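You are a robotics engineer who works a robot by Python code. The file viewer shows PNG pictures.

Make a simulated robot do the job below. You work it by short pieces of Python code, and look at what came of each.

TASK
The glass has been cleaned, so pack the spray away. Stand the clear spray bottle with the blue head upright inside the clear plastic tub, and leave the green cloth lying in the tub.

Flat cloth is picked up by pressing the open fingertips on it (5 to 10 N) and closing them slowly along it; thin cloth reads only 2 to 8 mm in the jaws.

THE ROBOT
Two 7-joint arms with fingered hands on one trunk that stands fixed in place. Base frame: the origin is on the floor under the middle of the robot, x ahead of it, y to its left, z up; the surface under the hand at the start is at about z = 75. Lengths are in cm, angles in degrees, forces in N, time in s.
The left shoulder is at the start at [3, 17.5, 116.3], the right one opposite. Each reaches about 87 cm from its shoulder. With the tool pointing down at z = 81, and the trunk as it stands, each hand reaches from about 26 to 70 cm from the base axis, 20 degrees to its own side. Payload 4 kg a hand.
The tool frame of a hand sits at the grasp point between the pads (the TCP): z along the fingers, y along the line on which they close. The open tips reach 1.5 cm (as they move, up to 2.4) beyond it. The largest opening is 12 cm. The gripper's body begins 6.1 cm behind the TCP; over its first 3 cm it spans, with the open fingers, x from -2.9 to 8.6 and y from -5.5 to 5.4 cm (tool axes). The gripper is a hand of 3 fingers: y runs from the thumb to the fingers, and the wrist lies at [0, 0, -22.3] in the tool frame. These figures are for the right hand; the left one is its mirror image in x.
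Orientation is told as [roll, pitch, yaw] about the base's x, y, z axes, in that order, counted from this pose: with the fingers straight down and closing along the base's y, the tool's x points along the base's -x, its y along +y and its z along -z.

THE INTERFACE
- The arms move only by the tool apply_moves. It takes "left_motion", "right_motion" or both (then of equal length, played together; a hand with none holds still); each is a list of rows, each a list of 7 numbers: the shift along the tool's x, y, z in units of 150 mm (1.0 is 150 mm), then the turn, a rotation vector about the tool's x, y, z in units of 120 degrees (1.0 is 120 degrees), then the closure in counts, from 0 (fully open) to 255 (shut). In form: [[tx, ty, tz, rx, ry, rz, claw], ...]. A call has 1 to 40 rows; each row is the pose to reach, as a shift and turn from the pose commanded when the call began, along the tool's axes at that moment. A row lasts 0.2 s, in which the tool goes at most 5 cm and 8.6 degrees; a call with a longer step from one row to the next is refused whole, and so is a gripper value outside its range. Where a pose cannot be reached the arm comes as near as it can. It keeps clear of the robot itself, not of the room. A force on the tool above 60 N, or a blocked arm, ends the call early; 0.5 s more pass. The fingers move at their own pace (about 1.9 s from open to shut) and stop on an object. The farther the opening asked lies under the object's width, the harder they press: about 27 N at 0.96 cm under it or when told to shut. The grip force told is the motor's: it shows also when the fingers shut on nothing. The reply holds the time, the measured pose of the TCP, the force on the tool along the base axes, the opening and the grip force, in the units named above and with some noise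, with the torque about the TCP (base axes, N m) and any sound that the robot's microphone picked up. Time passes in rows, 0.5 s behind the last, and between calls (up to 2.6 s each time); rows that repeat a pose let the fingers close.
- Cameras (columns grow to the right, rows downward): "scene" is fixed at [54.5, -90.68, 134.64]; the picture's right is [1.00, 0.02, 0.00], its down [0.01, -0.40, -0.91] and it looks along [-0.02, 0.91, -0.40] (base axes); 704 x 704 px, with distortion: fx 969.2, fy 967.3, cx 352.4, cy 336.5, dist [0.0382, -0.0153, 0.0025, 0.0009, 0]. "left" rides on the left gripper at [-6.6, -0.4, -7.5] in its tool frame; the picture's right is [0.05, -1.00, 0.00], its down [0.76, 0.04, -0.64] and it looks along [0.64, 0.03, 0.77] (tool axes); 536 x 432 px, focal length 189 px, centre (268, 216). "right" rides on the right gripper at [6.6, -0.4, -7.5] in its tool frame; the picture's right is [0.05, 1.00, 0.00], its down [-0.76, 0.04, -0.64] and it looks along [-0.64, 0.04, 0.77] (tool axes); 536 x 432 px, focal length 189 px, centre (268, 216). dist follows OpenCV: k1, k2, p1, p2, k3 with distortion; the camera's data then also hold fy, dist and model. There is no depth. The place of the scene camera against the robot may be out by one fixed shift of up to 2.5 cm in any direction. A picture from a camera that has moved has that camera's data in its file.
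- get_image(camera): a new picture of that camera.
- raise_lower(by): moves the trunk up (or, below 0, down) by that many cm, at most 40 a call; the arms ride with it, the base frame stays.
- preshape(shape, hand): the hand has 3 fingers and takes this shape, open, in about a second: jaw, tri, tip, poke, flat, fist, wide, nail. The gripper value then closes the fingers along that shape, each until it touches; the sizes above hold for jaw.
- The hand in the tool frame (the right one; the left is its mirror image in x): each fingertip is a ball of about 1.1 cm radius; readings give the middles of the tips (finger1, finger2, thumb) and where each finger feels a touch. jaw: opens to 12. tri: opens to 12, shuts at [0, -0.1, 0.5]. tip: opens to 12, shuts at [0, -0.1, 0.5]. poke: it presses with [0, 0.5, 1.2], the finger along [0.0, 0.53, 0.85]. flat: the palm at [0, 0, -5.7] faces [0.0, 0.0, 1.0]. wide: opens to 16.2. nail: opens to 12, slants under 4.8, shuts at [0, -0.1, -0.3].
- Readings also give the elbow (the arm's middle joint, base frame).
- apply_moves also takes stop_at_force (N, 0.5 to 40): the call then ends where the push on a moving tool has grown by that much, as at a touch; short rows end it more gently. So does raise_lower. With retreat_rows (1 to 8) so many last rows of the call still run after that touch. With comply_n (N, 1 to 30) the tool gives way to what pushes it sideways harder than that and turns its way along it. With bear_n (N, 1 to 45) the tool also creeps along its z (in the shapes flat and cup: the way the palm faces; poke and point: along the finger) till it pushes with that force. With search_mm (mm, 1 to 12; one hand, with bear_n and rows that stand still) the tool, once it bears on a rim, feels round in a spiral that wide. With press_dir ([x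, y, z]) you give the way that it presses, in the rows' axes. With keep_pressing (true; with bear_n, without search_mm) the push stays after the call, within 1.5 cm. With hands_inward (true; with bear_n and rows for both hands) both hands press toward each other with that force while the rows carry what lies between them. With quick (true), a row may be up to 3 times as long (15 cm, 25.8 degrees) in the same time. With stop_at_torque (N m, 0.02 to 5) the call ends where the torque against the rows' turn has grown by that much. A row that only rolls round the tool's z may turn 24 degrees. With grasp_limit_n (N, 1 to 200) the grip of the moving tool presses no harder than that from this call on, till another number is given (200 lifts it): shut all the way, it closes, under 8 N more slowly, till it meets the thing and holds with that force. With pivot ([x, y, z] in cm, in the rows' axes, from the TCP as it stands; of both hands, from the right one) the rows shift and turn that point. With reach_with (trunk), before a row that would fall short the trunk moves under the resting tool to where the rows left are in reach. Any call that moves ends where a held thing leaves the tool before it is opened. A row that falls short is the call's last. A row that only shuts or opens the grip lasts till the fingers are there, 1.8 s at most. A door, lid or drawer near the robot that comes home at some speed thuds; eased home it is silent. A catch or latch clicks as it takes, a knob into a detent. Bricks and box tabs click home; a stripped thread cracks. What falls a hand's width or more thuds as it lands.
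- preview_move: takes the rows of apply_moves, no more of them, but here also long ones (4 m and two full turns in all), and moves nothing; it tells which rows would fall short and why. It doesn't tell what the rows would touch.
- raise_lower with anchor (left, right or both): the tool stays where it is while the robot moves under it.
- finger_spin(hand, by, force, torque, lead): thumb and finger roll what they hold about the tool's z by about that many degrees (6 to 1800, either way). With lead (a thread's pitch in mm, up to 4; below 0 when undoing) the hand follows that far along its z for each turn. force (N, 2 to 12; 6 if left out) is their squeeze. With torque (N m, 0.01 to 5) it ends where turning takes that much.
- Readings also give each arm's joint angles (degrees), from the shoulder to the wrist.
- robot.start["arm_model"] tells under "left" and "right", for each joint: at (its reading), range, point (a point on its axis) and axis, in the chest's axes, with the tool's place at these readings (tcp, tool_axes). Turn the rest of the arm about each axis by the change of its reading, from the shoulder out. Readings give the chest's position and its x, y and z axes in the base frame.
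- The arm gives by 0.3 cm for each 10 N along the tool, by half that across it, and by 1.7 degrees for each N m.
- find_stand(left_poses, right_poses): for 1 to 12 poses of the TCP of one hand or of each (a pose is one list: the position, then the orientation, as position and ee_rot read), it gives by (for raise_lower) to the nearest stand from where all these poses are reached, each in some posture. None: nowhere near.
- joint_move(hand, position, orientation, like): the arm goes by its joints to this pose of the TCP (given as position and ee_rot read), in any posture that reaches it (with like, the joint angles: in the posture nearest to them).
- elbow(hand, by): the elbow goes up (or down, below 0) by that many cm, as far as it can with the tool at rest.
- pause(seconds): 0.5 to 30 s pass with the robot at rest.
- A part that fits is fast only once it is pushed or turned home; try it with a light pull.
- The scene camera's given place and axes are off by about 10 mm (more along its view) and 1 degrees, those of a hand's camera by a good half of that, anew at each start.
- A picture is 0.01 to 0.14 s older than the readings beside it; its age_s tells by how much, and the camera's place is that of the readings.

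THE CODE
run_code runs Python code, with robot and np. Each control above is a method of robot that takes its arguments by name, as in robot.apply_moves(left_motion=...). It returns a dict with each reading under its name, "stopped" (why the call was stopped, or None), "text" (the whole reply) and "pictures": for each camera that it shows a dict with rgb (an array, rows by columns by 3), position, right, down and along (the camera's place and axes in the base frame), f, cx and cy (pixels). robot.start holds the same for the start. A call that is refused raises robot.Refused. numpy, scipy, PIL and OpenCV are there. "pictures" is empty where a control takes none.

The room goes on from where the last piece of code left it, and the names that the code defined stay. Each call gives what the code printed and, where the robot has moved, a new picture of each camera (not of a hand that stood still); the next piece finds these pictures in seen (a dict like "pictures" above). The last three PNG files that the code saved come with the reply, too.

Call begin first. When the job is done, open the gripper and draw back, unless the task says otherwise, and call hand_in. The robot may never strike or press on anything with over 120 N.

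Request:
begin()

```text
The code runs in /workdir/runs/start0.
clock: 0.0
left_position: [47.67, 31.94, 105.7]
left_ee_rot: [0.0, 0.1, 0.0]
left_ft_force: [0.3, -0.1, 0.4]
left_torque: [-0.01, 0.01, 0.02]
left_width: 11.99
left_grasp_force: 0.0
left_shape: jaw
left_fingertips: [[-1.49, 7.11, 0.51], [1.51, 7.13, 0.46], [-0.04, -7.17, 0.29]]
left_joint angles: [7.9, 25.4, -5.5, 95.6, -20.8, 56.4, 88.5]
left_elbow: [20.28, 30.08, 142.09]
right_position: [49.66, -8.83, 100.52]
right_ee_rot: [0.0, -0.1, 0.0]
right_ft_force: [-0.6, -0.4, 0.3]
right_torque: [0.0, 0.0, -0.01]
right_width: 11.99
right_grasp_force: 0.0
right_shape: jaw
right_fingertips: [[1.47, 7.0, 0.45], [-1.56, 6.98, 0.51], [0.05, -7.2, 0.3]]
right_joint angles: [-13.9, 40.1, -1.9, 97.1, -24.3, 49.9, -60.7]
right_elbow: [26.32, -19.97, 140.0]
trunk travel left (down, up): [-22.5, 31.5]
chest position: [-0.04, 0.06, 116.33]
chest axes: [[1.0, 0.0004, -0.0004], [-0.0004, 1.0, 0.0], [0.0004, 0.0, 1.0]]
at 0 s; pictures: scene, right, left
```

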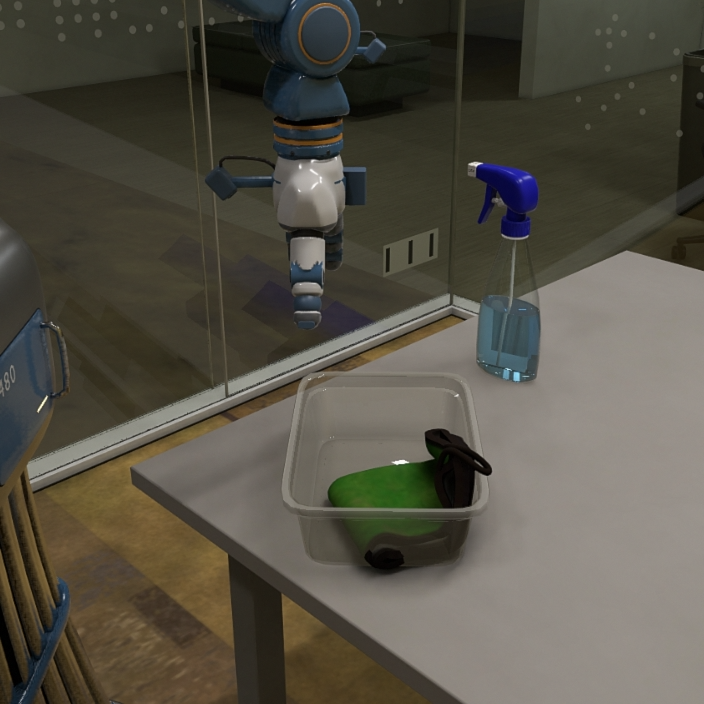

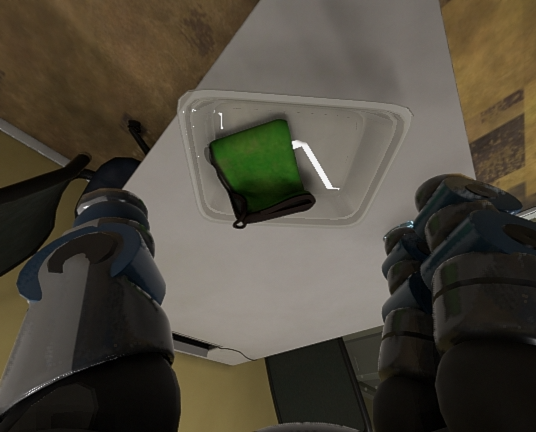

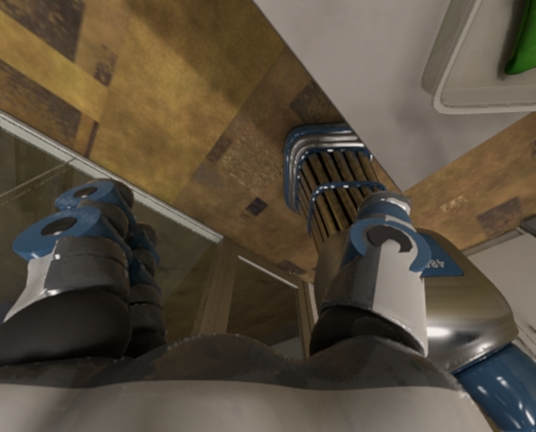

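```python
import numpy as np, cv2
from PIL import Image
s=robot.start
for k,v in s.items():
    if k not in('pictures','text'): print(k,v)
for c,p in s['pictures'].items():
    print(c,{k:(v if k!='rgb' else v.shape) for k,v in p.items()})
im=Image.fromarray(s['pictures']['scene']['rgb'])
im.crop((260,340,520,600)).resize((1040,1040),Image.LANCZOS).save('a.png')
im.crop((420,140,600,400)).resize((720,1040),Image.LANCZOS).save('b.png')
Image.fromarray(s['pictures']['right']['rgb']).crop((160,60,430,260)).resize((1080,800),Image.LANCZOS).save('c.png')
```

```text
stopped None
clock 0.0
left_position [47.67, 31.94, 105.7]
left_ee_rot [0.0, 0.1, 0.0]
left_ft_force [0.3, -0.1, 0.4]
left_torque [-0.01, 0.01, 0.02]
left_width 11.99
left_grasp_force 0.0
left_shape jaw
left_fingertips [[-1.49, 7.11, 0.51], [1.51, 7.13, 0.46], [-0.04, -7.17, 0.29]]
left_joint angles [7.9, 25.4, -5.5, 95.6, -20.8, 56.4, 88.5]
left_elbow [20.28, 30.08, 142.09]
right_position [49.66, -8.83, 100.52]
right_ee_rot [0.0, -0.1, 0.0]
right_ft_force [-0.6, -0.4, 0.3]
right_torque [0.0, 0.0, -0.01]
right_width 11.99
right_grasp_force 0.0
right_shape jaw
right_fingertips [[1.47, 7.0, 0.45], [-1.56, 6.98, 0.51], [0.05, -7.2, 0.3]]
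right_joint angles [-13.9, 40.1, -1.9, 97.1, -24.3, 49.9, -60.7]
right_elbow [26.32, -19.97, 140.0]
trunk travel left (down, up) [-22.5, 31.5]
chest position [-0.04, 0.06, 116.33]
chest axes [[1.0, 0.0004, -0.0004], [-0.0004, 1.0, 0.0], [0.0004, 0.0, 1.0]]
arm_model {'left': {'at': [7.86, 25.39, -5.49, 95.55, -20.78, 56.39, 88.47], 'range': [[-129.0, 129.0], [-84.0, 118.0], [-147.0, 147.0], [2.0, 147.0], [-164.0, 164.0], [-115.0, 115.0], [-172.0, 172.0]], 'point': [[2.96, 12.01, -15.01], [2.95, 17.5, 0.02], [7.19, 21.14, 8.3], [20.24, 29.85, 25.89], [30.25, 31.4, 23.26], [47.65, 31.87, 11.7], [47.65, 31.87, 4.7]], 'axis': [[-0.0004, 0.3429, 0.9394], [-0.1366, 0.9306, -0.3397], [-0.4245, -0.3648, -0.8287], [-0.2215, 0.9293, -0.2956], [-0.8328, -0.0226, 0.5532], [-0.0271, 0.9996, 0.0], [-0.0004, 0.0, 1.0]], 'slides': [False, False, False, False, False, False, False], 'tcp': [47.66, 31.87, -10.56], 'tool_axes': [[-1.0, -0.0004, -0.0004], [-0.0004, 1.0, 0.0], [0.0004, 0.0, -1.0]]}, 'right': {'at': [-13.89, 40.08, -1.87, 97.1, -24.29, 49.93, -60.69], 'range': [[-129.0, 129.0], [-84.0, 118.0], [-147.0, 147.0], [2.0, 147.0], [-164.0, 164.0], [-115.0, 115.0], [-172.0, 172.0]], 'point': [[2.96, -12.02, -15.01], [2.95, -17.5, 0.02], [9.19, -18.68, 7.73], [26.45, -20.1, 23.72], [35.57, -16.67, 19.91], [49.52, -8.84, 6.47], [49.52, -8.83, -0.53]], 'axis': [[0.0004, 0.3429, -0.9394], [-0.2401, 0.9119, 0.3328], [0.6248, -0.1172, 0.772], [-0.2157, 0.9243, 0.3149], [0.6674, 0.375, -0.6434], [-0.4898, 0.8718, 0.0], [0.0004, 0.0002, -1.0]], 'slides': [False, False, False, False, False, False, False], 'tcp': [49.52, -8.83, -15.79], 'tool_axes': [[-1.0, -0.0003, -0.0004], [-0.0003, 1.0, 0.0002], [0.0004, 0.0002, -1.0]]}}
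scene {'position': array([ 54.5 , -90.68, 134.64]), 'right': array([0.9997, 0.024 , 0.    ]), 'down': array([ 0.0097, -0.4035, -0.9149]), 'along': array([-0.022 ,  0.9146, -0.4037]), 'f': 969.2, 'cx': 352.4, 'cy': 336.5, 'fy': 967.3, 'dist': array([ 0.0382, -0.0153,  0.0025,  0.0009,  0.    ]), 'model': 'radial', 'age_s': 0.038, 'rgb': (704, 704, 3)}
right {'position': array([ 43.08,  -9.15, 107.97]), 'right': array([-0.0543,  0.9985,  0.    ]), 'down': array([0.7634, 0.0416, 0.6446]), 'along': array([ 0.6436,  0.035 , -0.7645]), 'f': 189.1, 'cx': 268.0, 'cy': 216.0, 'age_s': 0.029, 'rgb': (432, 536, 3)}
left {'position': array([ 54.22,  31.46, 113.23]), 'right': array([-5.430e-02, -9.985e-01,  9.000e-04]), 'down': array([-0.7639,  0.0421,  0.6439]), 'along': array([-0.643 ,  0.0342, -0.7651]), 'f': 189.1, 'cx': 268.0, 'cy': 216.0, 'age_s': 0.033, 'rgb': (432, 536, 3)}
at 0 s; pictures: a.png, b.png, c.png
```

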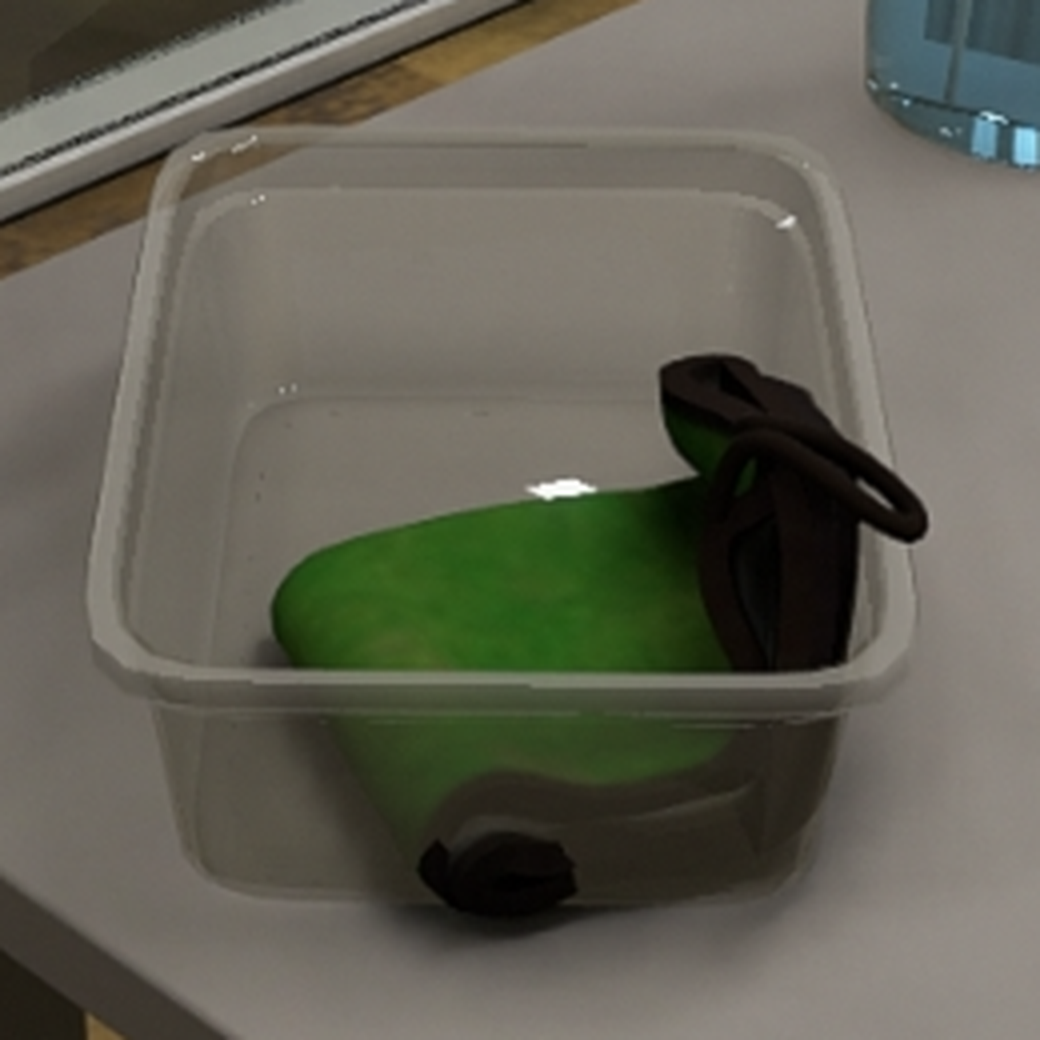

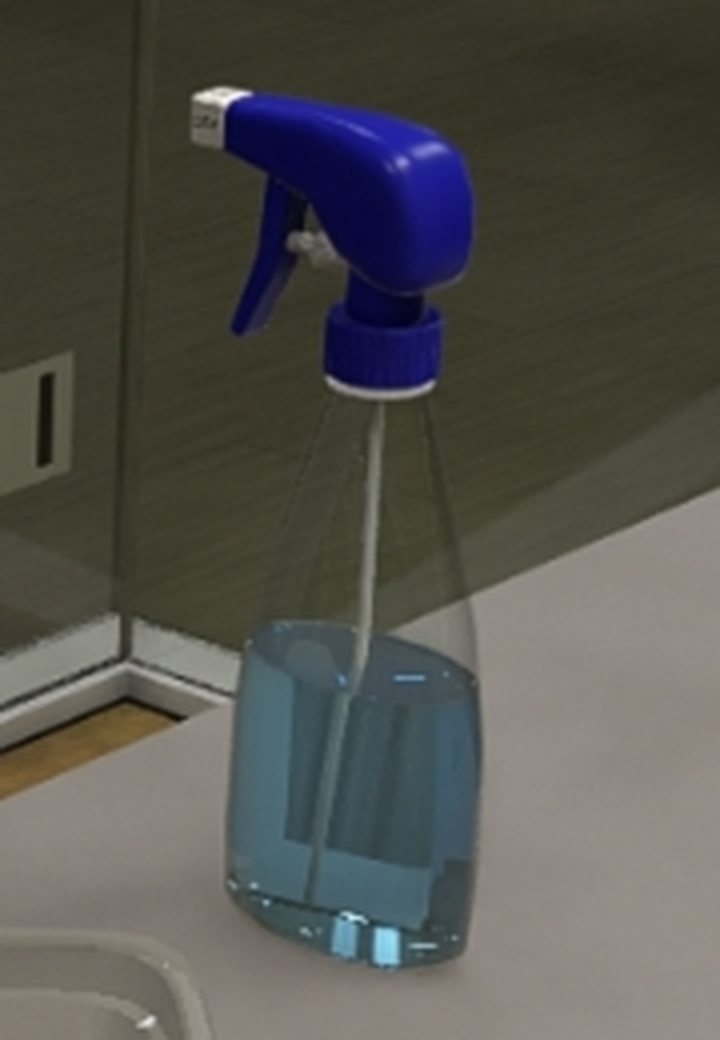

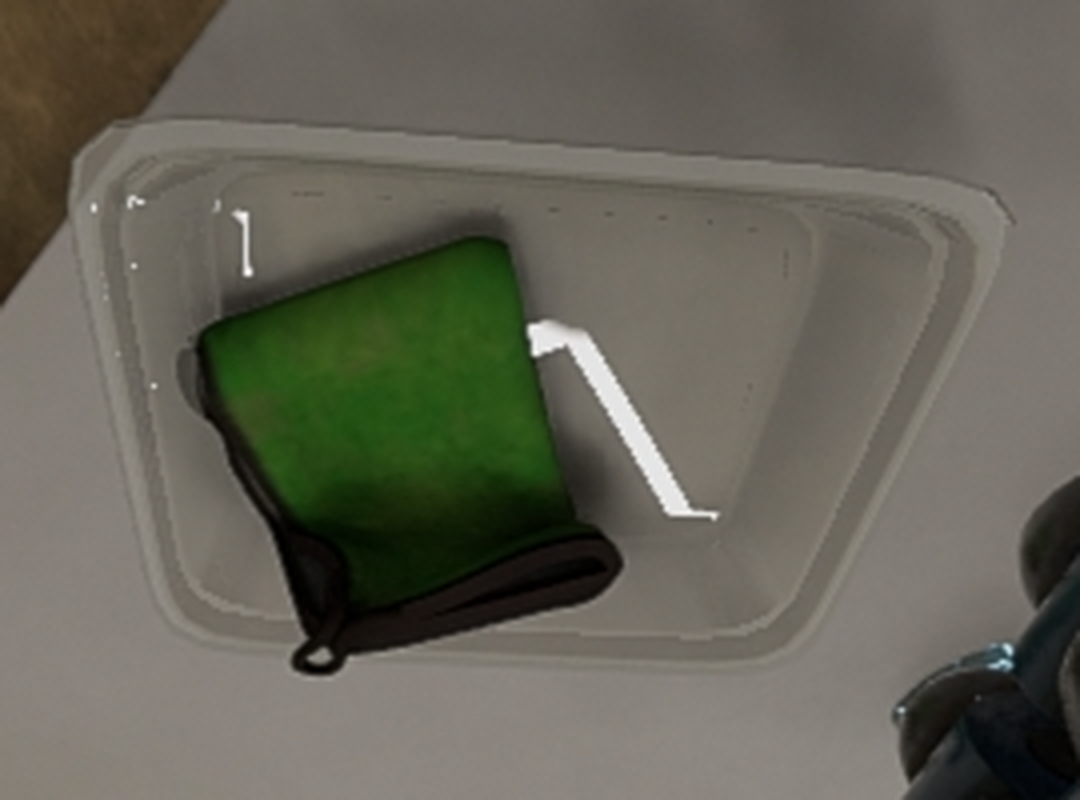

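```python
from scipy.spatial.transform import Rotation as Rot
def ray(p,u,v):
    if 'dist' in p and p.get('dist') is not None:
        K=np.array([[p['f'],0,p['cx']],[0,p.get('fy',p['f']),p['cy']],[0,0,1]])
        x,y=cv2.undistortPoints(np.array([[[u,v]]],float),K,np.array(p['dist'],float))[0,0]
    else:
        x=(u-p['cx'])/p['f'];y=(v-p['cy'])/p['f']
    d=np.array(p['along'])+x*np.array(p['right'])+y*np.array(p['down'])
    return np.array(p['position'],float),d/np.linalg.norm(d)
def onz(p,u,v,z):
    o,d=ray(p,u,v);return o+d*(z-o[2])/d[2]
def tri(*obs):
    A=np.zeros((3,3));b=np.zeros(3);rs=[ray(*o) for o in obs]
    for o,d in rs:
        M=np.eye(3)-np.outer(d,d);A+=M;b+=M@o
    X=np.linalg.solve(A,b)
    return X.round(2),[round(float(np.linalg.norm(np.cross(X-o,d))),2) for o,d in rs]
def proj(p,X):
    X=np.array(X,float)-p['position']
    c=np.array([X@p['right'],X@p['down'],X@p['along']])
    if 'dist' in p and p.get('dist') is not None:
        K=np.array([[p['f'],0,p['cx']],[0,p.get('fy',p['f']),p['cy']],[0,0,1]])
        return cv2.projectPoints(c[None],np.zeros(3),np.zeros(3),K,np.array(p['dist'],float))[0][0,0]
    return np.array([p['cx']+p['f']*c[0]/c[2],p['cy']+p['f']*c[1]/c[2]])
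S0=s['pictures']['scene'];R0=s['pictures']['right'];L0=s['pictures']['left']
print('bottle base',onz(S0,507,372,75))
for n,uv in dict(tabcorner=(132,467),far=(627,251),near=(465,703),tubFL=(305,560),tubFR=(462,563),tubBL=(320,440)).items(): print(n,onz(S0,*uv,75).round(1))
# rim corners
print('rim near-left',tri((S0,284,507),(R0,180,92)))
print('rim far-left',tri((S0,302,374),(R0,413,109)))
print('rim far-right',tri((S0,466,376),(R0,356,226)))
print('rim near-right',tri((S0,489,508),(R0,203,222)))
print('loop',tri((S0,488,471),(R0,239,226)))
print('cloth corner',tri((S0,329,490),(R0,284,120)))
for z in (85,90,95,100): print(z,onz(S0,516,228,z),onz(S0,505,166,z))
```

```text
bottle base [73.26656485 32.60126596 75.        ]
tabcorner [26.5  6.1 75. ]
far [102.4  86.1  75. ]
near [ 62.2 -29.6  75. ]
tubFL [ 47.8 -11.   75. ]
tubFR [ 63.5 -11.1  75. ]
tubBL [48.  12.9 75. ]
rim near-left (array([ 46.44, -17.71,  85.67]), [0.2, 0.2])
rim far-left (array([46.4 ,  4.86, 87.79]), [0.29, 0.29])
rim far-right (array([64.23,  6.81, 85.99]), [1.05, 1.05])
rim near-right (array([ 64.33, -18.26,  85.81]), [0.62, 0.62])
loop (array([ 64.82, -12.51,  85.98]), [0.68, 0.68])
cloth corner (array([49.78, -6.58, 80.25]), [0.32, 0.32])
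85 [78.4710135 68.220553  85.       ] [ 81.80386463 111.82052133  85.        ]
90 [76.05652785 52.21525959 90.        ] [79.05367682 91.42361145 90.        ]
95 [73.6420422  36.20996617 95.        ] [76.303489   71.02670156 95.        ]
100 [ 71.22755656  20.20467276 100.        ] [ 73.55330119  50.62979168 100.        ]
at 0 s; pictures: none, as the robot has not moved
```

```python
print('glass wall',onz(S0,30,480,0).round(0),onz(S0,225,402,0).round(0),onz(S0,452,303,0).round(0))
RB=np.diag([-1.,1,-1])
def Rm(e): return Rot.from_euler('xyz',e,degrees=True).as_matrix()@RB
def eul(R): return Rot.from_matrix(R@RB).as_euler('xyz',degrees=True)
state=dict(s)
cmd={h:[np.array(s[h+'_position'],float),Rm(s[h+'_ee_rot'])] for h in('left','right')}
claw={'left':0,'right':0}
def show(r,h='left'):
    print('stopped',r.get('stopped'),'|',{k:r.get(h+'_'+k) for k in('position','ee_rot','ft_force','torque','width','grasp_force','joint angles','elbow')})
def sync(r):
    state.update(r)
    for h in('left','right'):
        if h+'_position' in r: cmd[h]=[np.array(r[h+'_position'],float),Rm(r[h+'_ee_rot'])]
def rows_to(h,pos,R=None,c=None,step=2.5,astep=5,hold=0,n=None):
    p0,R0_=cmd[h]
    if R is None: R=R0_
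    R=np.array(R,float)
    if R.shape==(3,): R=Rm(R)
    d=R0_.T@(np.array(pos,float)-p0); rv=Rot.from_matrix(R0_.T@R).as_rotvec(degrees=True)
    if n is None: n=int(max(1,np.ceil(np.linalg.norm(d)/step),np.ceil(np.linalg.norm(rv)/astep)))
    if c is None:c=claw[h]
    rows=[[*(d*(i/n)/15),*(rv*(i/n)/120),c] for i in range(1,n+1)]
    rows+= [rows[-1]]*hold
    return [[float(x) for x in r] for r in rows]
def go(h,pos,R=None,c=None,step=2.5,astep=5,hold=0,n=None,**kw):
    rows=rows_to(h,pos,R,c,step,astep,hold,n)
    if c is not None: claw[h]=c
    r=robot.apply_moves(**{h+'_motion':rows},**kw); sync(r); show(r,h); return r
def prev(h,pos,R=None,**k):
    r=robot.preview_move(**{h+'_motion':rows_to(h,pos,R,**k)}); print(r['text']); return r
prev('left',[55,32,106],[0,-70,0])
for pitch in(-45,-60,-75,-90):
    print(pitch,robot.find_stand(left_poses=[[73,33,93,0,pitch,20],[55,1,93,0,pitch,-20],[55,1,110,0,pitch,-20]])['text'])
```

```text
glass wall [-33. 121.   0.] [ 10. 165.   0.] [ 84. 246.   0.]
every row is in reach
left fingertips at the last pose, as now bent (base frame): [[56.0, 39.0, 107.3], [55.0, 39.0, 104.5], [55.3, 24.7, 105.9]]
-45 by: 0.0
-60 by: 0.0
-75 by: -20.0
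-90 by: -20.0
at 0 s; pictures: scene
```

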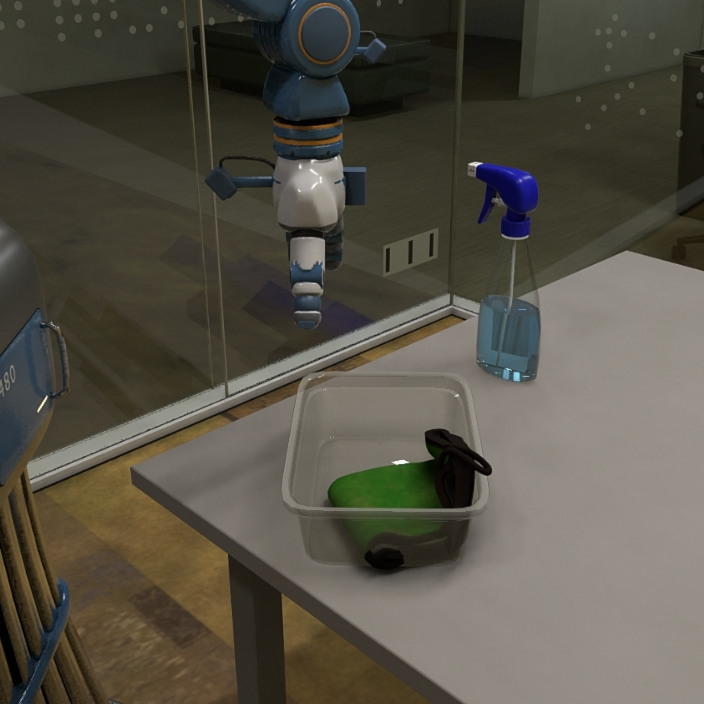

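```python
r=go('left',[55,32,106],[0,-70,0],hold=1)
```

```text
stopped None | {'position': [55.14, 31.98, 105.99], 'ee_rot': [0.0, -70.0, -0.1], 'ft_force': [0.2, 0.5, 0.2], 'torque': [-0.01, 0.0, -0.01], 'width': 11.99, 'grasp_force': 0.2, 'joint angles': [11.9, 26.3, -15.1, 128.4, -26.0, -49.5, 86.9], 'elbow': [20.24, 31.7, 141.59]}
at 3 s; pictures: scene, left
```

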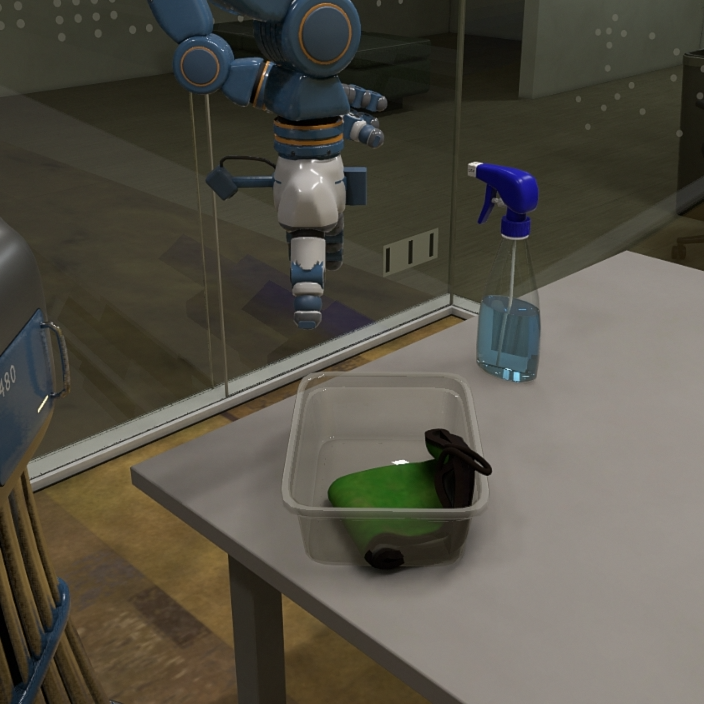

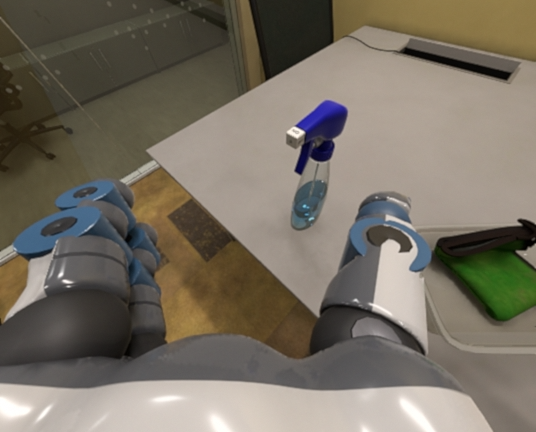

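```python
L1=seen['left'];S1=seen['scene']
def crop(p,box,k,name):
    im=Image.fromarray(p['rgb']).crop(box); im.resize((im.width*k,im.height*k),Image.BICUBIC).save(name)
crop(L1,(260,85,380,245),6,'a.png')
print({k:v for k,v in L1.items() if k!='rgb'})
print('nozzle',tri((S1,473,169),(L1,295,137)))
print('collar',tri((S1,516,228),(L1,322,151)))
print('trigger tip',tri((S1,481,222),(L1,298,173)))
print('base',tri((S1,507,372),(L1,305,215)))
```

```text
{'position': array([ 50.32,  31.56, 114.77]), 'right': array([-0.0157, -0.9986, -0.0509]), 'down': array([-0.8654,  0.0391, -0.4997]), 'along': array([ 0.501 ,  0.0362, -0.8647]), 'f': 189.1, 'cx': 268.0, 'cy': 216.0, 'age_s': 0.022}
nozzle (array([ 66.11,  29.54, 103.92]), [1.05, 1.05])
collar (array([71.21, 25.04, 97.64]), [1.12, 1.12])
trigger tip (array([67.35, 28.58, 97.52]), [0.91, 0.91])
base (array([71.73, 24.93, 78.48]), [0.43, 0.43])
at 3 s; pictures: a.png
```

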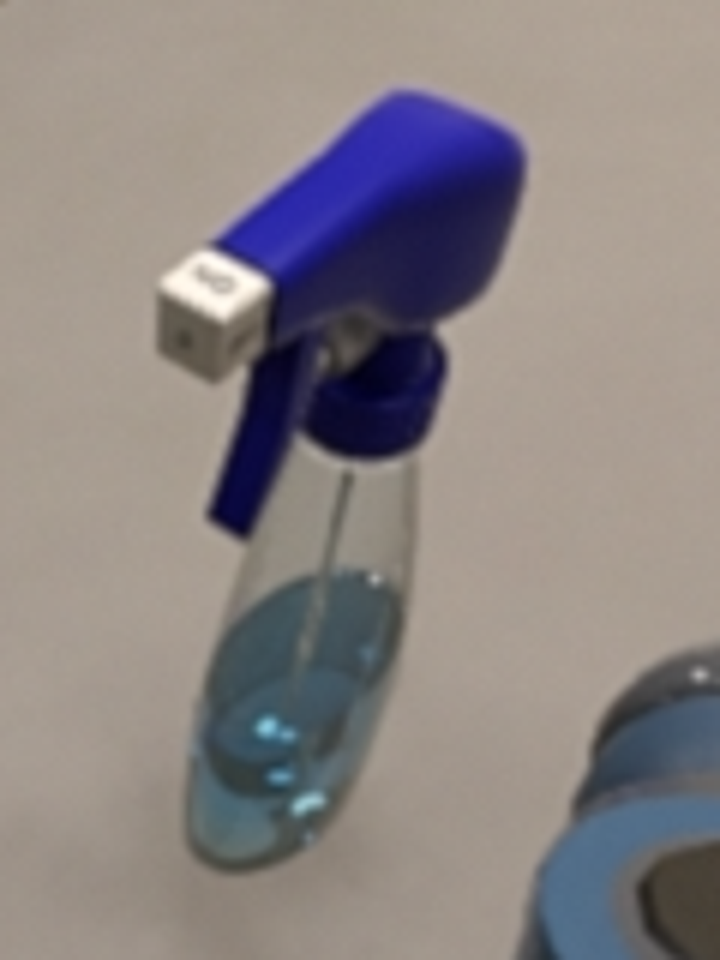

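```python
r=go('right',[57,-3,101],[0,10,0],hold=1)
R1=robot.get_image(camera='right')['pictures']['right']
r=go('left',[57,42,97],[0,-85,-42],hold=1)
L2=robot.get_image(camera='left')['pictures']['left']
crop(R1,(120,60,420,300),4,'a.png')
crop(L2,(190,20,350,260),4,'b.png')
```

```text
stopped None | {'position': [56.63, -2.98, 101.08], 'ee_rot': [0.0, 10.1, 0.2], 'ft_force': [-0.8, 0.4, -0.5], 'torque': [-0.02, 0.01, 0.0], 'width': 11.99, 'grasp_force': 0.0, 'joint angles': [-14.6, 61.7, 1.9, 56.5, -18.2, 78.2, -66.2], 'elbow': [33.16, -14.3, 130.76]}
stopped None | {'position': [56.84, 41.88, 97.01], 'ee_rot': [-0.6, -84.7, -41.1], 'ft_force': [-0.1, -1.0, 0.2], 'torque': [-0.02, 0.0, -0.03], 'width': 11.99, 'grasp_force': 0.0, 'joint angles': [39.9, 60.8, -16.7, 69.4, -90.9, -85.2, 126.2], 'elbow': [25.97, 41.24, 121.67]}
at 8 s; pictures: scene, right, left, a.png, b.png
```

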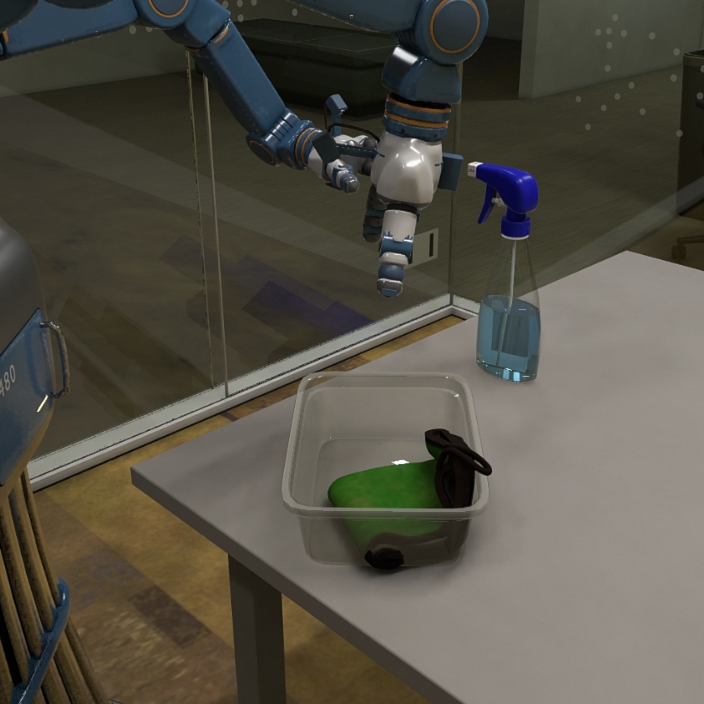

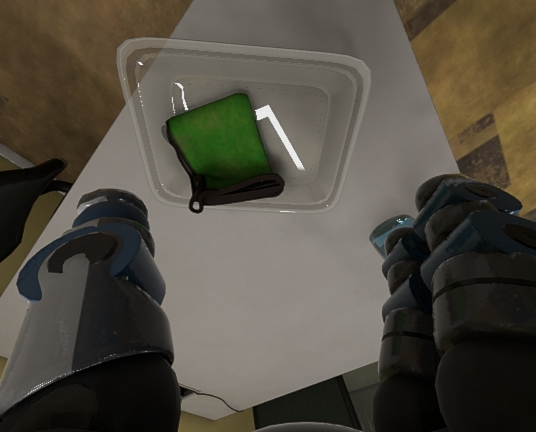

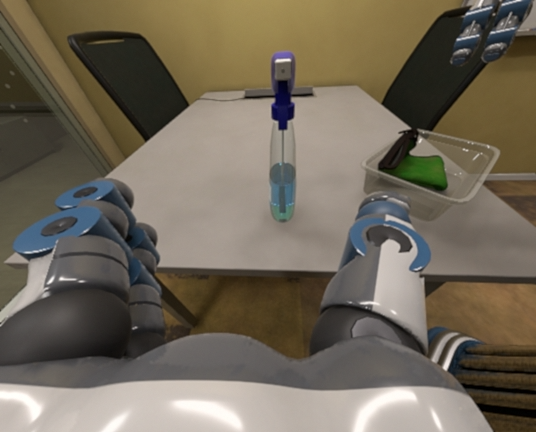

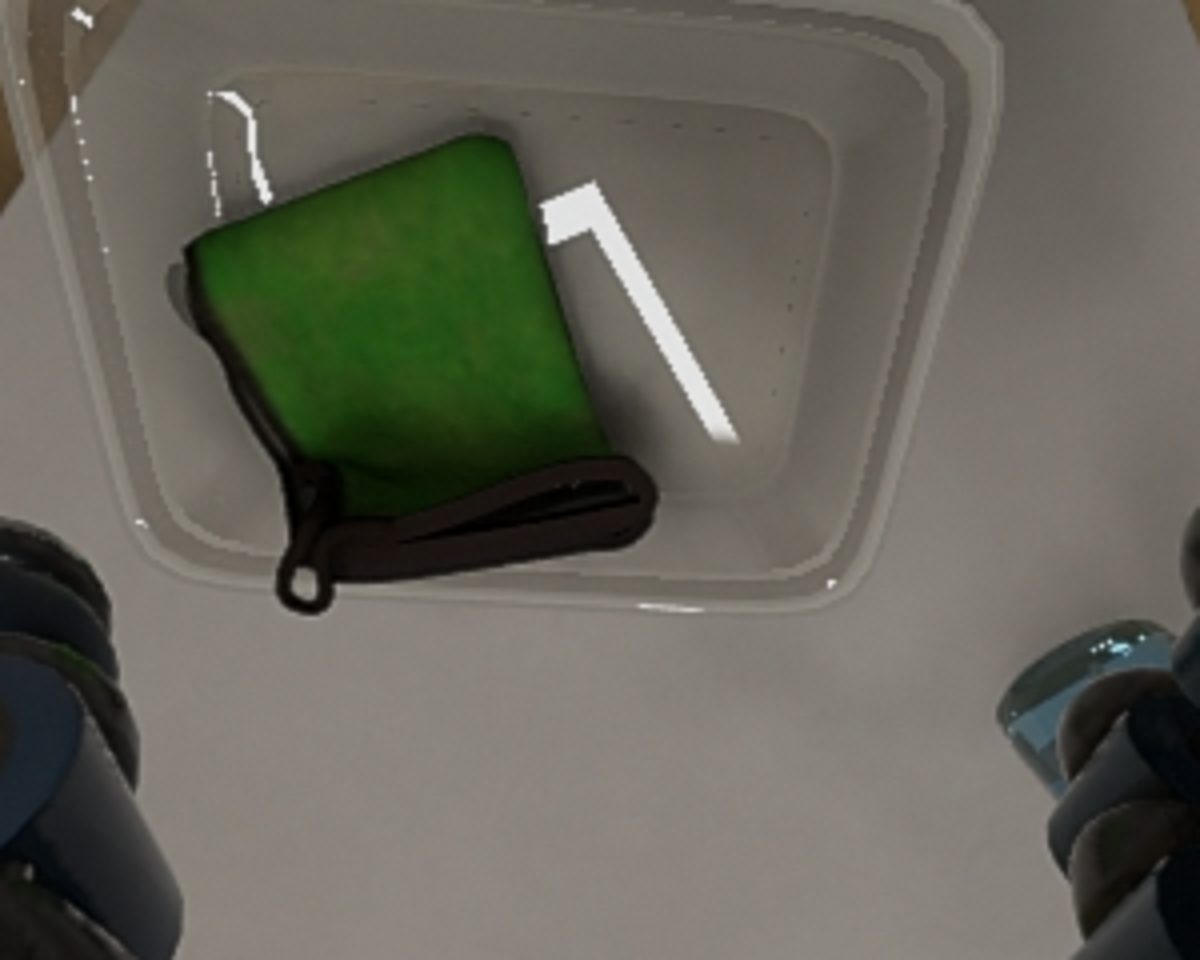

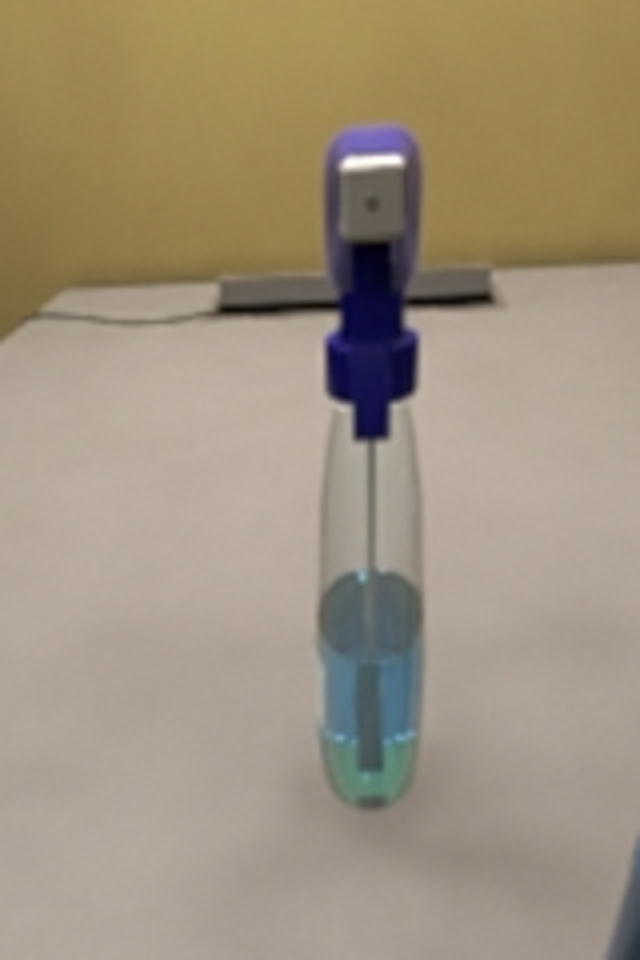

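```python
S2=seen['scene']
print({k:v for k,v in L2.items() if k!='rgb'})
f1=lambda u,v:(L1,260+u/6-.42,85+v/6-.42)
f2=lambda u,v:(L2,190+u/4-.375,20+v/4-.375)
g0=lambda u,v:(R0,160+u/4-.375,60+v/4-.375)
g1=lambda u,v:(R1,120+u/4-.375,60+v/4-.375)
print('nozzle hole',tri(f1(183,338),f2(372,204)))
print('trigger tip',tri(f1(228,528),f2(372,438)))
print('collar bottom ctr',tri(f1(367,425),f2(372,388)))
o,d=ray(*f2(372,388));print('dir',np.degrees(np.arctan2(d[1],d[0])))
print('base front',onz(*f2(372,808),75),onz(*f1(230,868),75))
print('loop',tri(g0(318,657),g1(305,585)))
print('cloth corner',tri(g0(497,240),g1(500,140)))
print('cloth corner2',tri(g0(200,335),g1(188,248)))
print('cloth cuff',tri(g0(622,562),g1(657,495)))
print('mark a',tri(g0(753,230),g1(765,137)))
print('mark b',tri(g0(710,222),g1(722,131)))
print('mark c',tri(g0(663,217),g1(677,126)))
print('floor corner',tri(g0(808,215),g1(820,122)))
print('rim corner',tri(g0(1000,200),g1(985,22)))
print('rim corner2',tri(g0(800,660),g1(855,595)))
for z in(75.3,):
    for uv in[(820,122),(835,160),(795,440),(765,495),(660,495),(240,68),(205,110),(770,105),(515,150),(610,450)]:
        print(uv,onz(*g1(*uv),z).round(1))
```

```text
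{'position': array([ 51.47,  46.21, 104.31]), 'right': array([-0.6666, -0.7436, -0.0518]), 'down': array([-0.5039,  0.5008, -0.7037]), 'along': array([ 0.5492, -0.443 , -0.7086]), 'f': 189.1, 'cx': 268.0, 'cy': 216.0, 'age_s': 0.052}
nozzle hole (array([ 67.83,  29.66, 101.  ]), [0.17, 0.17])
trigger tip (array([69.16, 28.2 , 94.62]), [0.25, 0.25])
collar bottom ctr (array([72.8 , 24.41, 94.37]), [0.39, 0.39])
dir -45.04639607128406
base front [70.7554865  26.80635563 75.        ] [69.50472239 26.34525076 75.        ]
loop (array([ 64.5 , -12.86,  84.97]), [0.12, 0.12])
cloth corner (array([50.12, -6.48, 77.37]), [0.08, 0.08])
cloth corner2 (array([ 54.15, -17.96,  77.9 ]), [0.24, 0.24])
cloth cuff (array([61.94,  0.09, 80.78]), [0.09, 0.09])
mark a (array([49.44,  3.2 , 76.54]), [0.07, 0.07])
mark b (array([49.33,  1.63, 76.17]), [0.07, 0.07])
mark c (array([ 4.928e+01, -7.000e-02,  7.591e+01]), [0.02, 0.02])
floor corner (array([48.86,  5.18, 76.35]), [0.06, 0.06])
rim corner (array([46.89,  7.46, 83.3 ]), [0.02, 0.02])
rim corner2 (array([64.37,  7.72, 84.03]), [0.11, 0.11])
(820, 122) [48.8  5.4 75.3]
(835, 160) [50.   6.2 75.3]
(795, 440) [61.   6.8 75.3]
(765, 495) [63.7  5.8 75.3]
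(660, 495) [64.   0.8 75.3]
(240, 68) [ 48.4 -16.3  75.3]
(205, 110) [ 49.8 -17.8  75.3]
(770, 105) [48.4  3.4 75.3]
(515, 150) [50.4 -6.2 75.3]
(610, 450) [61.9 -1.7 75.3]
at 8 s; pictures: none, as the robot has not moved
```

```python
def topview(p,z,x0,x1,y0,y1,k=30,name=None,marks=()):
    # image: columns = +x , rows = -y
    xs=np.arange(x0,x1,1/k);ys=np.arange(y1,y0,-1/k)
    X,Y=np.meshgrid(xs,ys);P=np.stack([X,Y,np.full_like(X,z)],-1)-p['position']
    u=p['cx']+p['f']*(P@p['right'])/(P@p['along']);v=p['cy']+p['f']*(P@p['down'])/(P@p['along'])
    im=cv2.remap(np.ascontiguousarray(p['rgb']),u.astype('f4'),v.astype('f4'),cv2.INTER_CUBIC)
    im=np.clip(im.astype(float)*1.5,0,255).astype('u1')
    for x in range(int(np.ceil(x0/5)*5),int(x1)+1,5):
        cv2.line(im,(int((x-x0)*k),0),(int((x-x0)*k),im.shape[0]),(255,255,0),1);cv2.putText(im,str(x),(int((x-x0)*k)+2,14),0,.5,(255,0,0),1)
    for y in range(int(np.ceil(y0/5)*5),int(y1)+1,5):
        cv2.line(im,(0,int((y1-y)*k)),(im.shape[1],int((y1-y)*k)),(255,255,0),1);cv2.putText(im,str(y),(2,int((y1-y)*k)-2),0,.5,(255,0,0),1)
    for (cx,cy,a) in marks:
        cv2.ellipse(im,(int((cx-x0)*k),int((y1-cy)*k)),(int(4.2*k),int(2.3*k)),-a,0,360,(255,0,0),1)
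    if name: Image.fromarray(im).save(name)
    return im
topview(R1,76,42,70,-20,14,name='a.png',marks=[(54,1.3,0),(53.7,1.6,-20)])
for yaw in(10,0,-10,-20,-30):
  for pitch in(-88,-82):
    d=np.array([np.cos(np.radians(yaw)),np.sin(np.radians(yaw))])
    p=np.array([54,1.3])-d
    print(yaw,pitch,robot.find_stand(left_poses=[[72.1,25.1,89,0,pitch,-45],[*p,89,0,pitch,yaw],[*p,103,0,pitch,yaw],[*(p-5*d),89.5,0,pitch,yaw]])['text'],
       robot.find_stand(left_poses=[[*p,89,0,pitch,yaw]])['text'])
print(robot.find_stand(left_poses=[[72.1,25.1,89,0,-88,-45]])['text'])
```

```text
10 -88 by: -10.0 by: 0.0
10 -82 by: -10.0 by: 0.0
0 -88 by: -10.0 by: 0.0
0 -82 by: -10.0 by: 0.0
-10 -88 by: -10.0 by: 0.0
-10 -82 by: -10.0 by: 0.0
-20 -88 by: -10.0 by: 0.0
-20 -82 by: -10.0 by: 0.0
-30 -88 by: -10.0 by: 0.0
-30 -82 by: -10.0 by: 0.0
by: -20.0
at 8 s; pictures: scene, a.png
```

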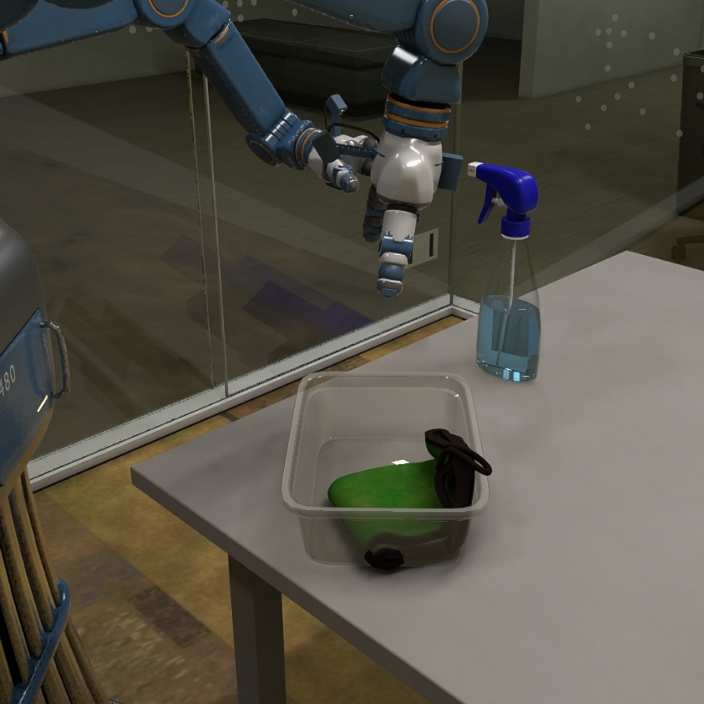

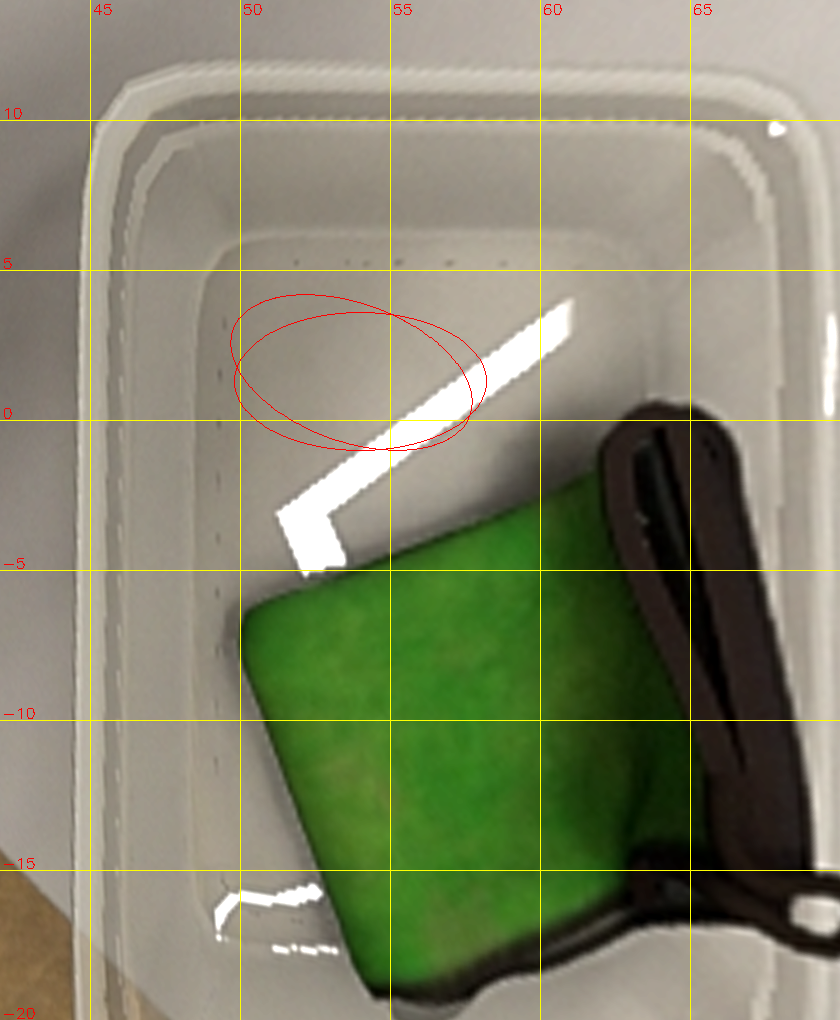

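```python
r=prev('right',[46,-24,116],[0,0,60])
if 'every row is in reach' in r['text']:
    r=go('right',[46,-24,116],[0,0,60],hold=1)
```

```text
every row is in reach
right fingertips at the last pose, as now bent (base frame): [[39.3, -21.8, 115.4], [40.8, -19.2, 115.4], [52.4, -27.6, 115.6]]
stopped None | {'position': [46.28, -23.73, 115.86], 'ee_rot': [0.0, 0.1, 60.0], 'ft_force': [0.1, -0.1, 0.0], 'torque': [0.01, 0.01, 0.02], 'width': 11.99, 'grasp_force': 0.1, 'joint angles': [7.6, 17.8, 12.3, 94.4, -25.2, 71.5, -137.1], 'elbow': [16.52, -28.92, 144.89]}
at 11 s; pictures: scene, right
```

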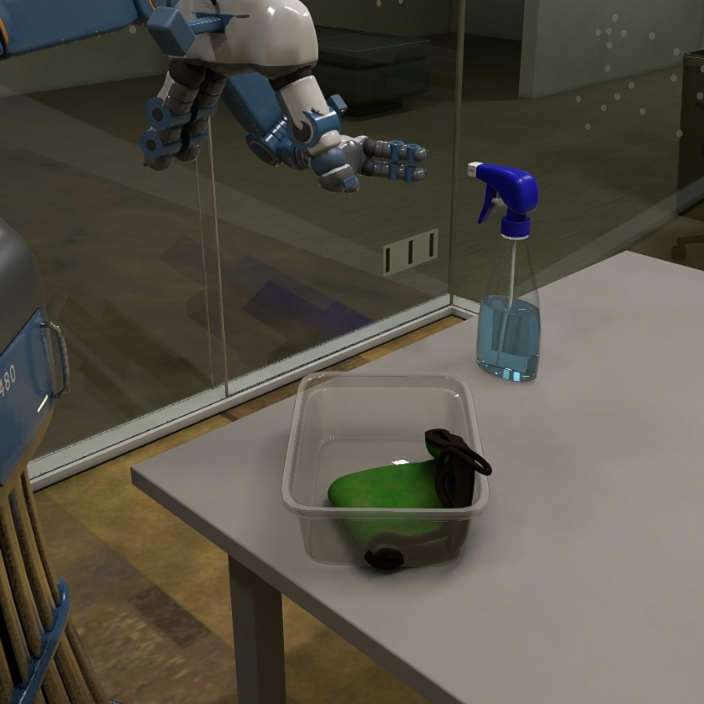

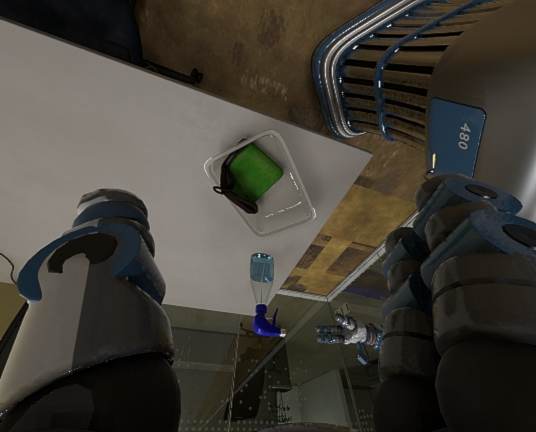

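```python
R2=seen['right'];S3=seen['scene']
print('table corner',onz(R2,372,154,75.5),tri((R2,372,154),(S3,132,467)))
print('handle',tri((R2,426,172),(S3,66,385)))
print('480',tri((R2,464,135),(S3,6,380)))
crop(R2,(220,235,320,350),8,'a.png')
r=robot.raise_lower(by=-6,anchor='left');sync(r);show(r);print(r['chest position'])
```

```text
table corner [28.10556741 -0.51180118 75.5       ] (array([29.66, -3.99, 81.21]), [0.25, 0.25])
handle (array([22.36,  0.78, 88.16]), [0.47, 0.47])
480 (array([19.66, -7.48, 92.68]), [0.61, 0.61])
stopped None | {'position': [56.78, 41.86, 96.97], 'ee_rot': [-0.7, -84.8, -41.2], 'ft_force': [-0.1, -0.4, -0.2], 'torque': [0.02, -0.01, 0.02], 'width': 11.99, 'grasp_force': 0.2, 'joint angles': [37.2, 52.6, -17.7, 75.0, -91.6, -85.0, 129.1], 'elbow': [25.12, 40.32, 120.74]}
[0.05, -0.03, 110.51]
at 12 s; pictures: scene, right, a.png
```

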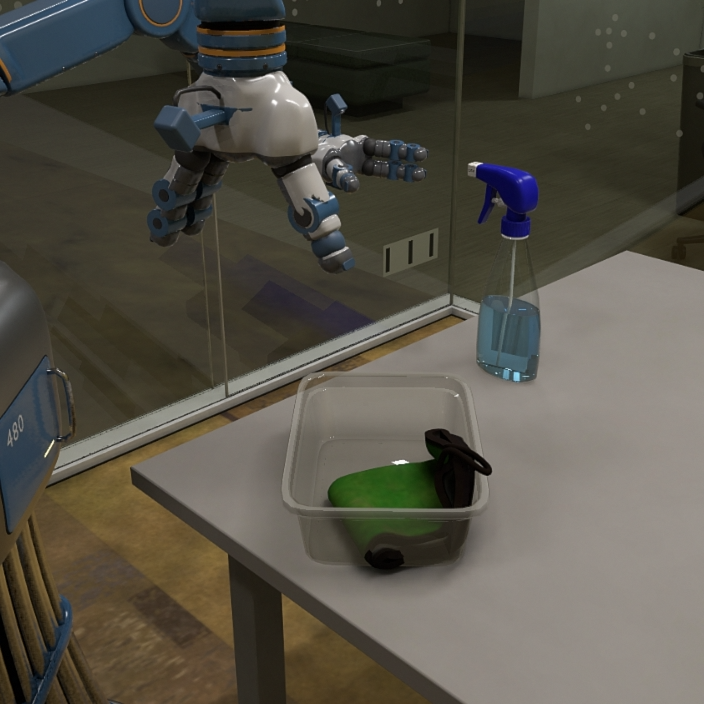

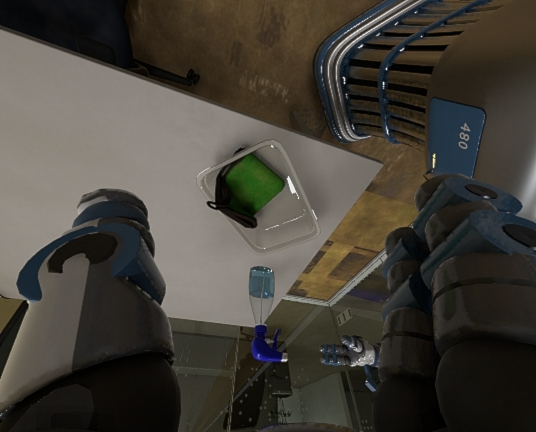

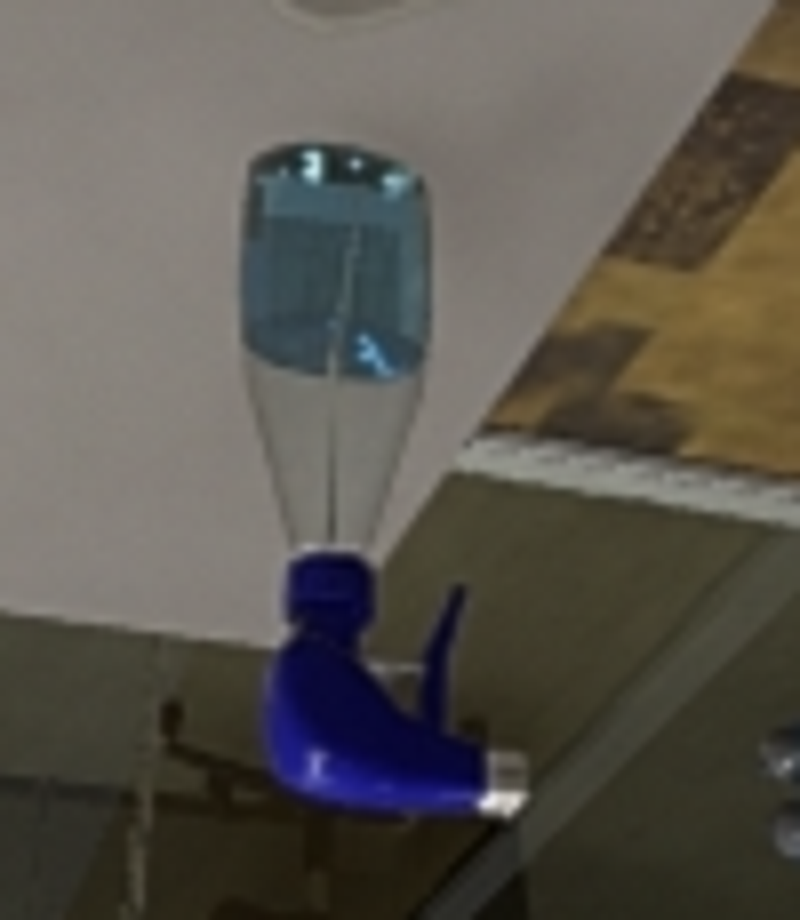

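```python
h2=lambda u,v:(R2,220+u/8-.44,235+v/8-.44)
print('collar bottom',tri(f1(367,425),f2(372,388),h2(332,556)))
print('nozzle',tri(f1(183,338),f2(372,204),h2(528,785)))
print('trigger',tri(f1(228,528),f2(372,438),h2(460,585)))
r=robot.raise_lower(by=-5,anchor='left');sync(r);show(r);print(r['chest position'])
B=np.array([72.7,24.5]);a=np.array([np.cos(np.radians(-45)),np.sin(np.radians(-45))])
prev('left',[*(B-1*a),89],[0,-88,-45])
r=go('left',[*(B-13*a),89],[0,-88,-45],hold=2,step=2)
L3=robot.get_image(camera='left')['pictures']['left']
crop(L3,(170,0,370,260),4,'b.png')
```

```text
collar bottom (array([73.17, 24.22, 94.28]), [0.54, 0.28, 0.27])
nozzle (array([ 67.59,  29.87, 101.43]), [0.43, 0.3, 0.56])
trigger (array([69.31, 28.17, 94.65]), [0.36, 0.14, 0.23])
stopped None | {'position': [56.82, 41.87, 96.94], 'ee_rot': [-0.6, -84.8, -41.2], 'ft_force': [0.7, -0.4, 0.3], 'torque': [0.0, 0.01, 0.0], 'width': 11.99, 'grasp_force': 0.1, 'joint angles': [35.1, 46.6, -18.6, 77.6, -92.4, -84.7, 132.8], 'elbow': [24.02, 39.71, 119.19]}
[-0.03, -0.0, 105.6]
every row is in reach
left fingertips at the last pose, as now bent (base frame): [[77.4, 29.8, 90.6], [77.3, 29.9, 87.6], [67.1, 19.9, 89.1]]
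stopped None | {'position': [63.58, 33.61, 89.23], 'ee_rot': [2.4, -88.1, -47.5], 'ft_force': [0.9, 0.1, -0.7], 'torque': [-0.01, 0.04, 0.0], 'width': 11.99, 'grasp_force': 0.1, 'joint angles': [31.1, 62.1, -13.3, 67.9, -87.2, -79.9, 128.0], 'elbow': [28.99, 37.6, 111.63]}
at 16 s; pictures: scene, right, left, b.png
```

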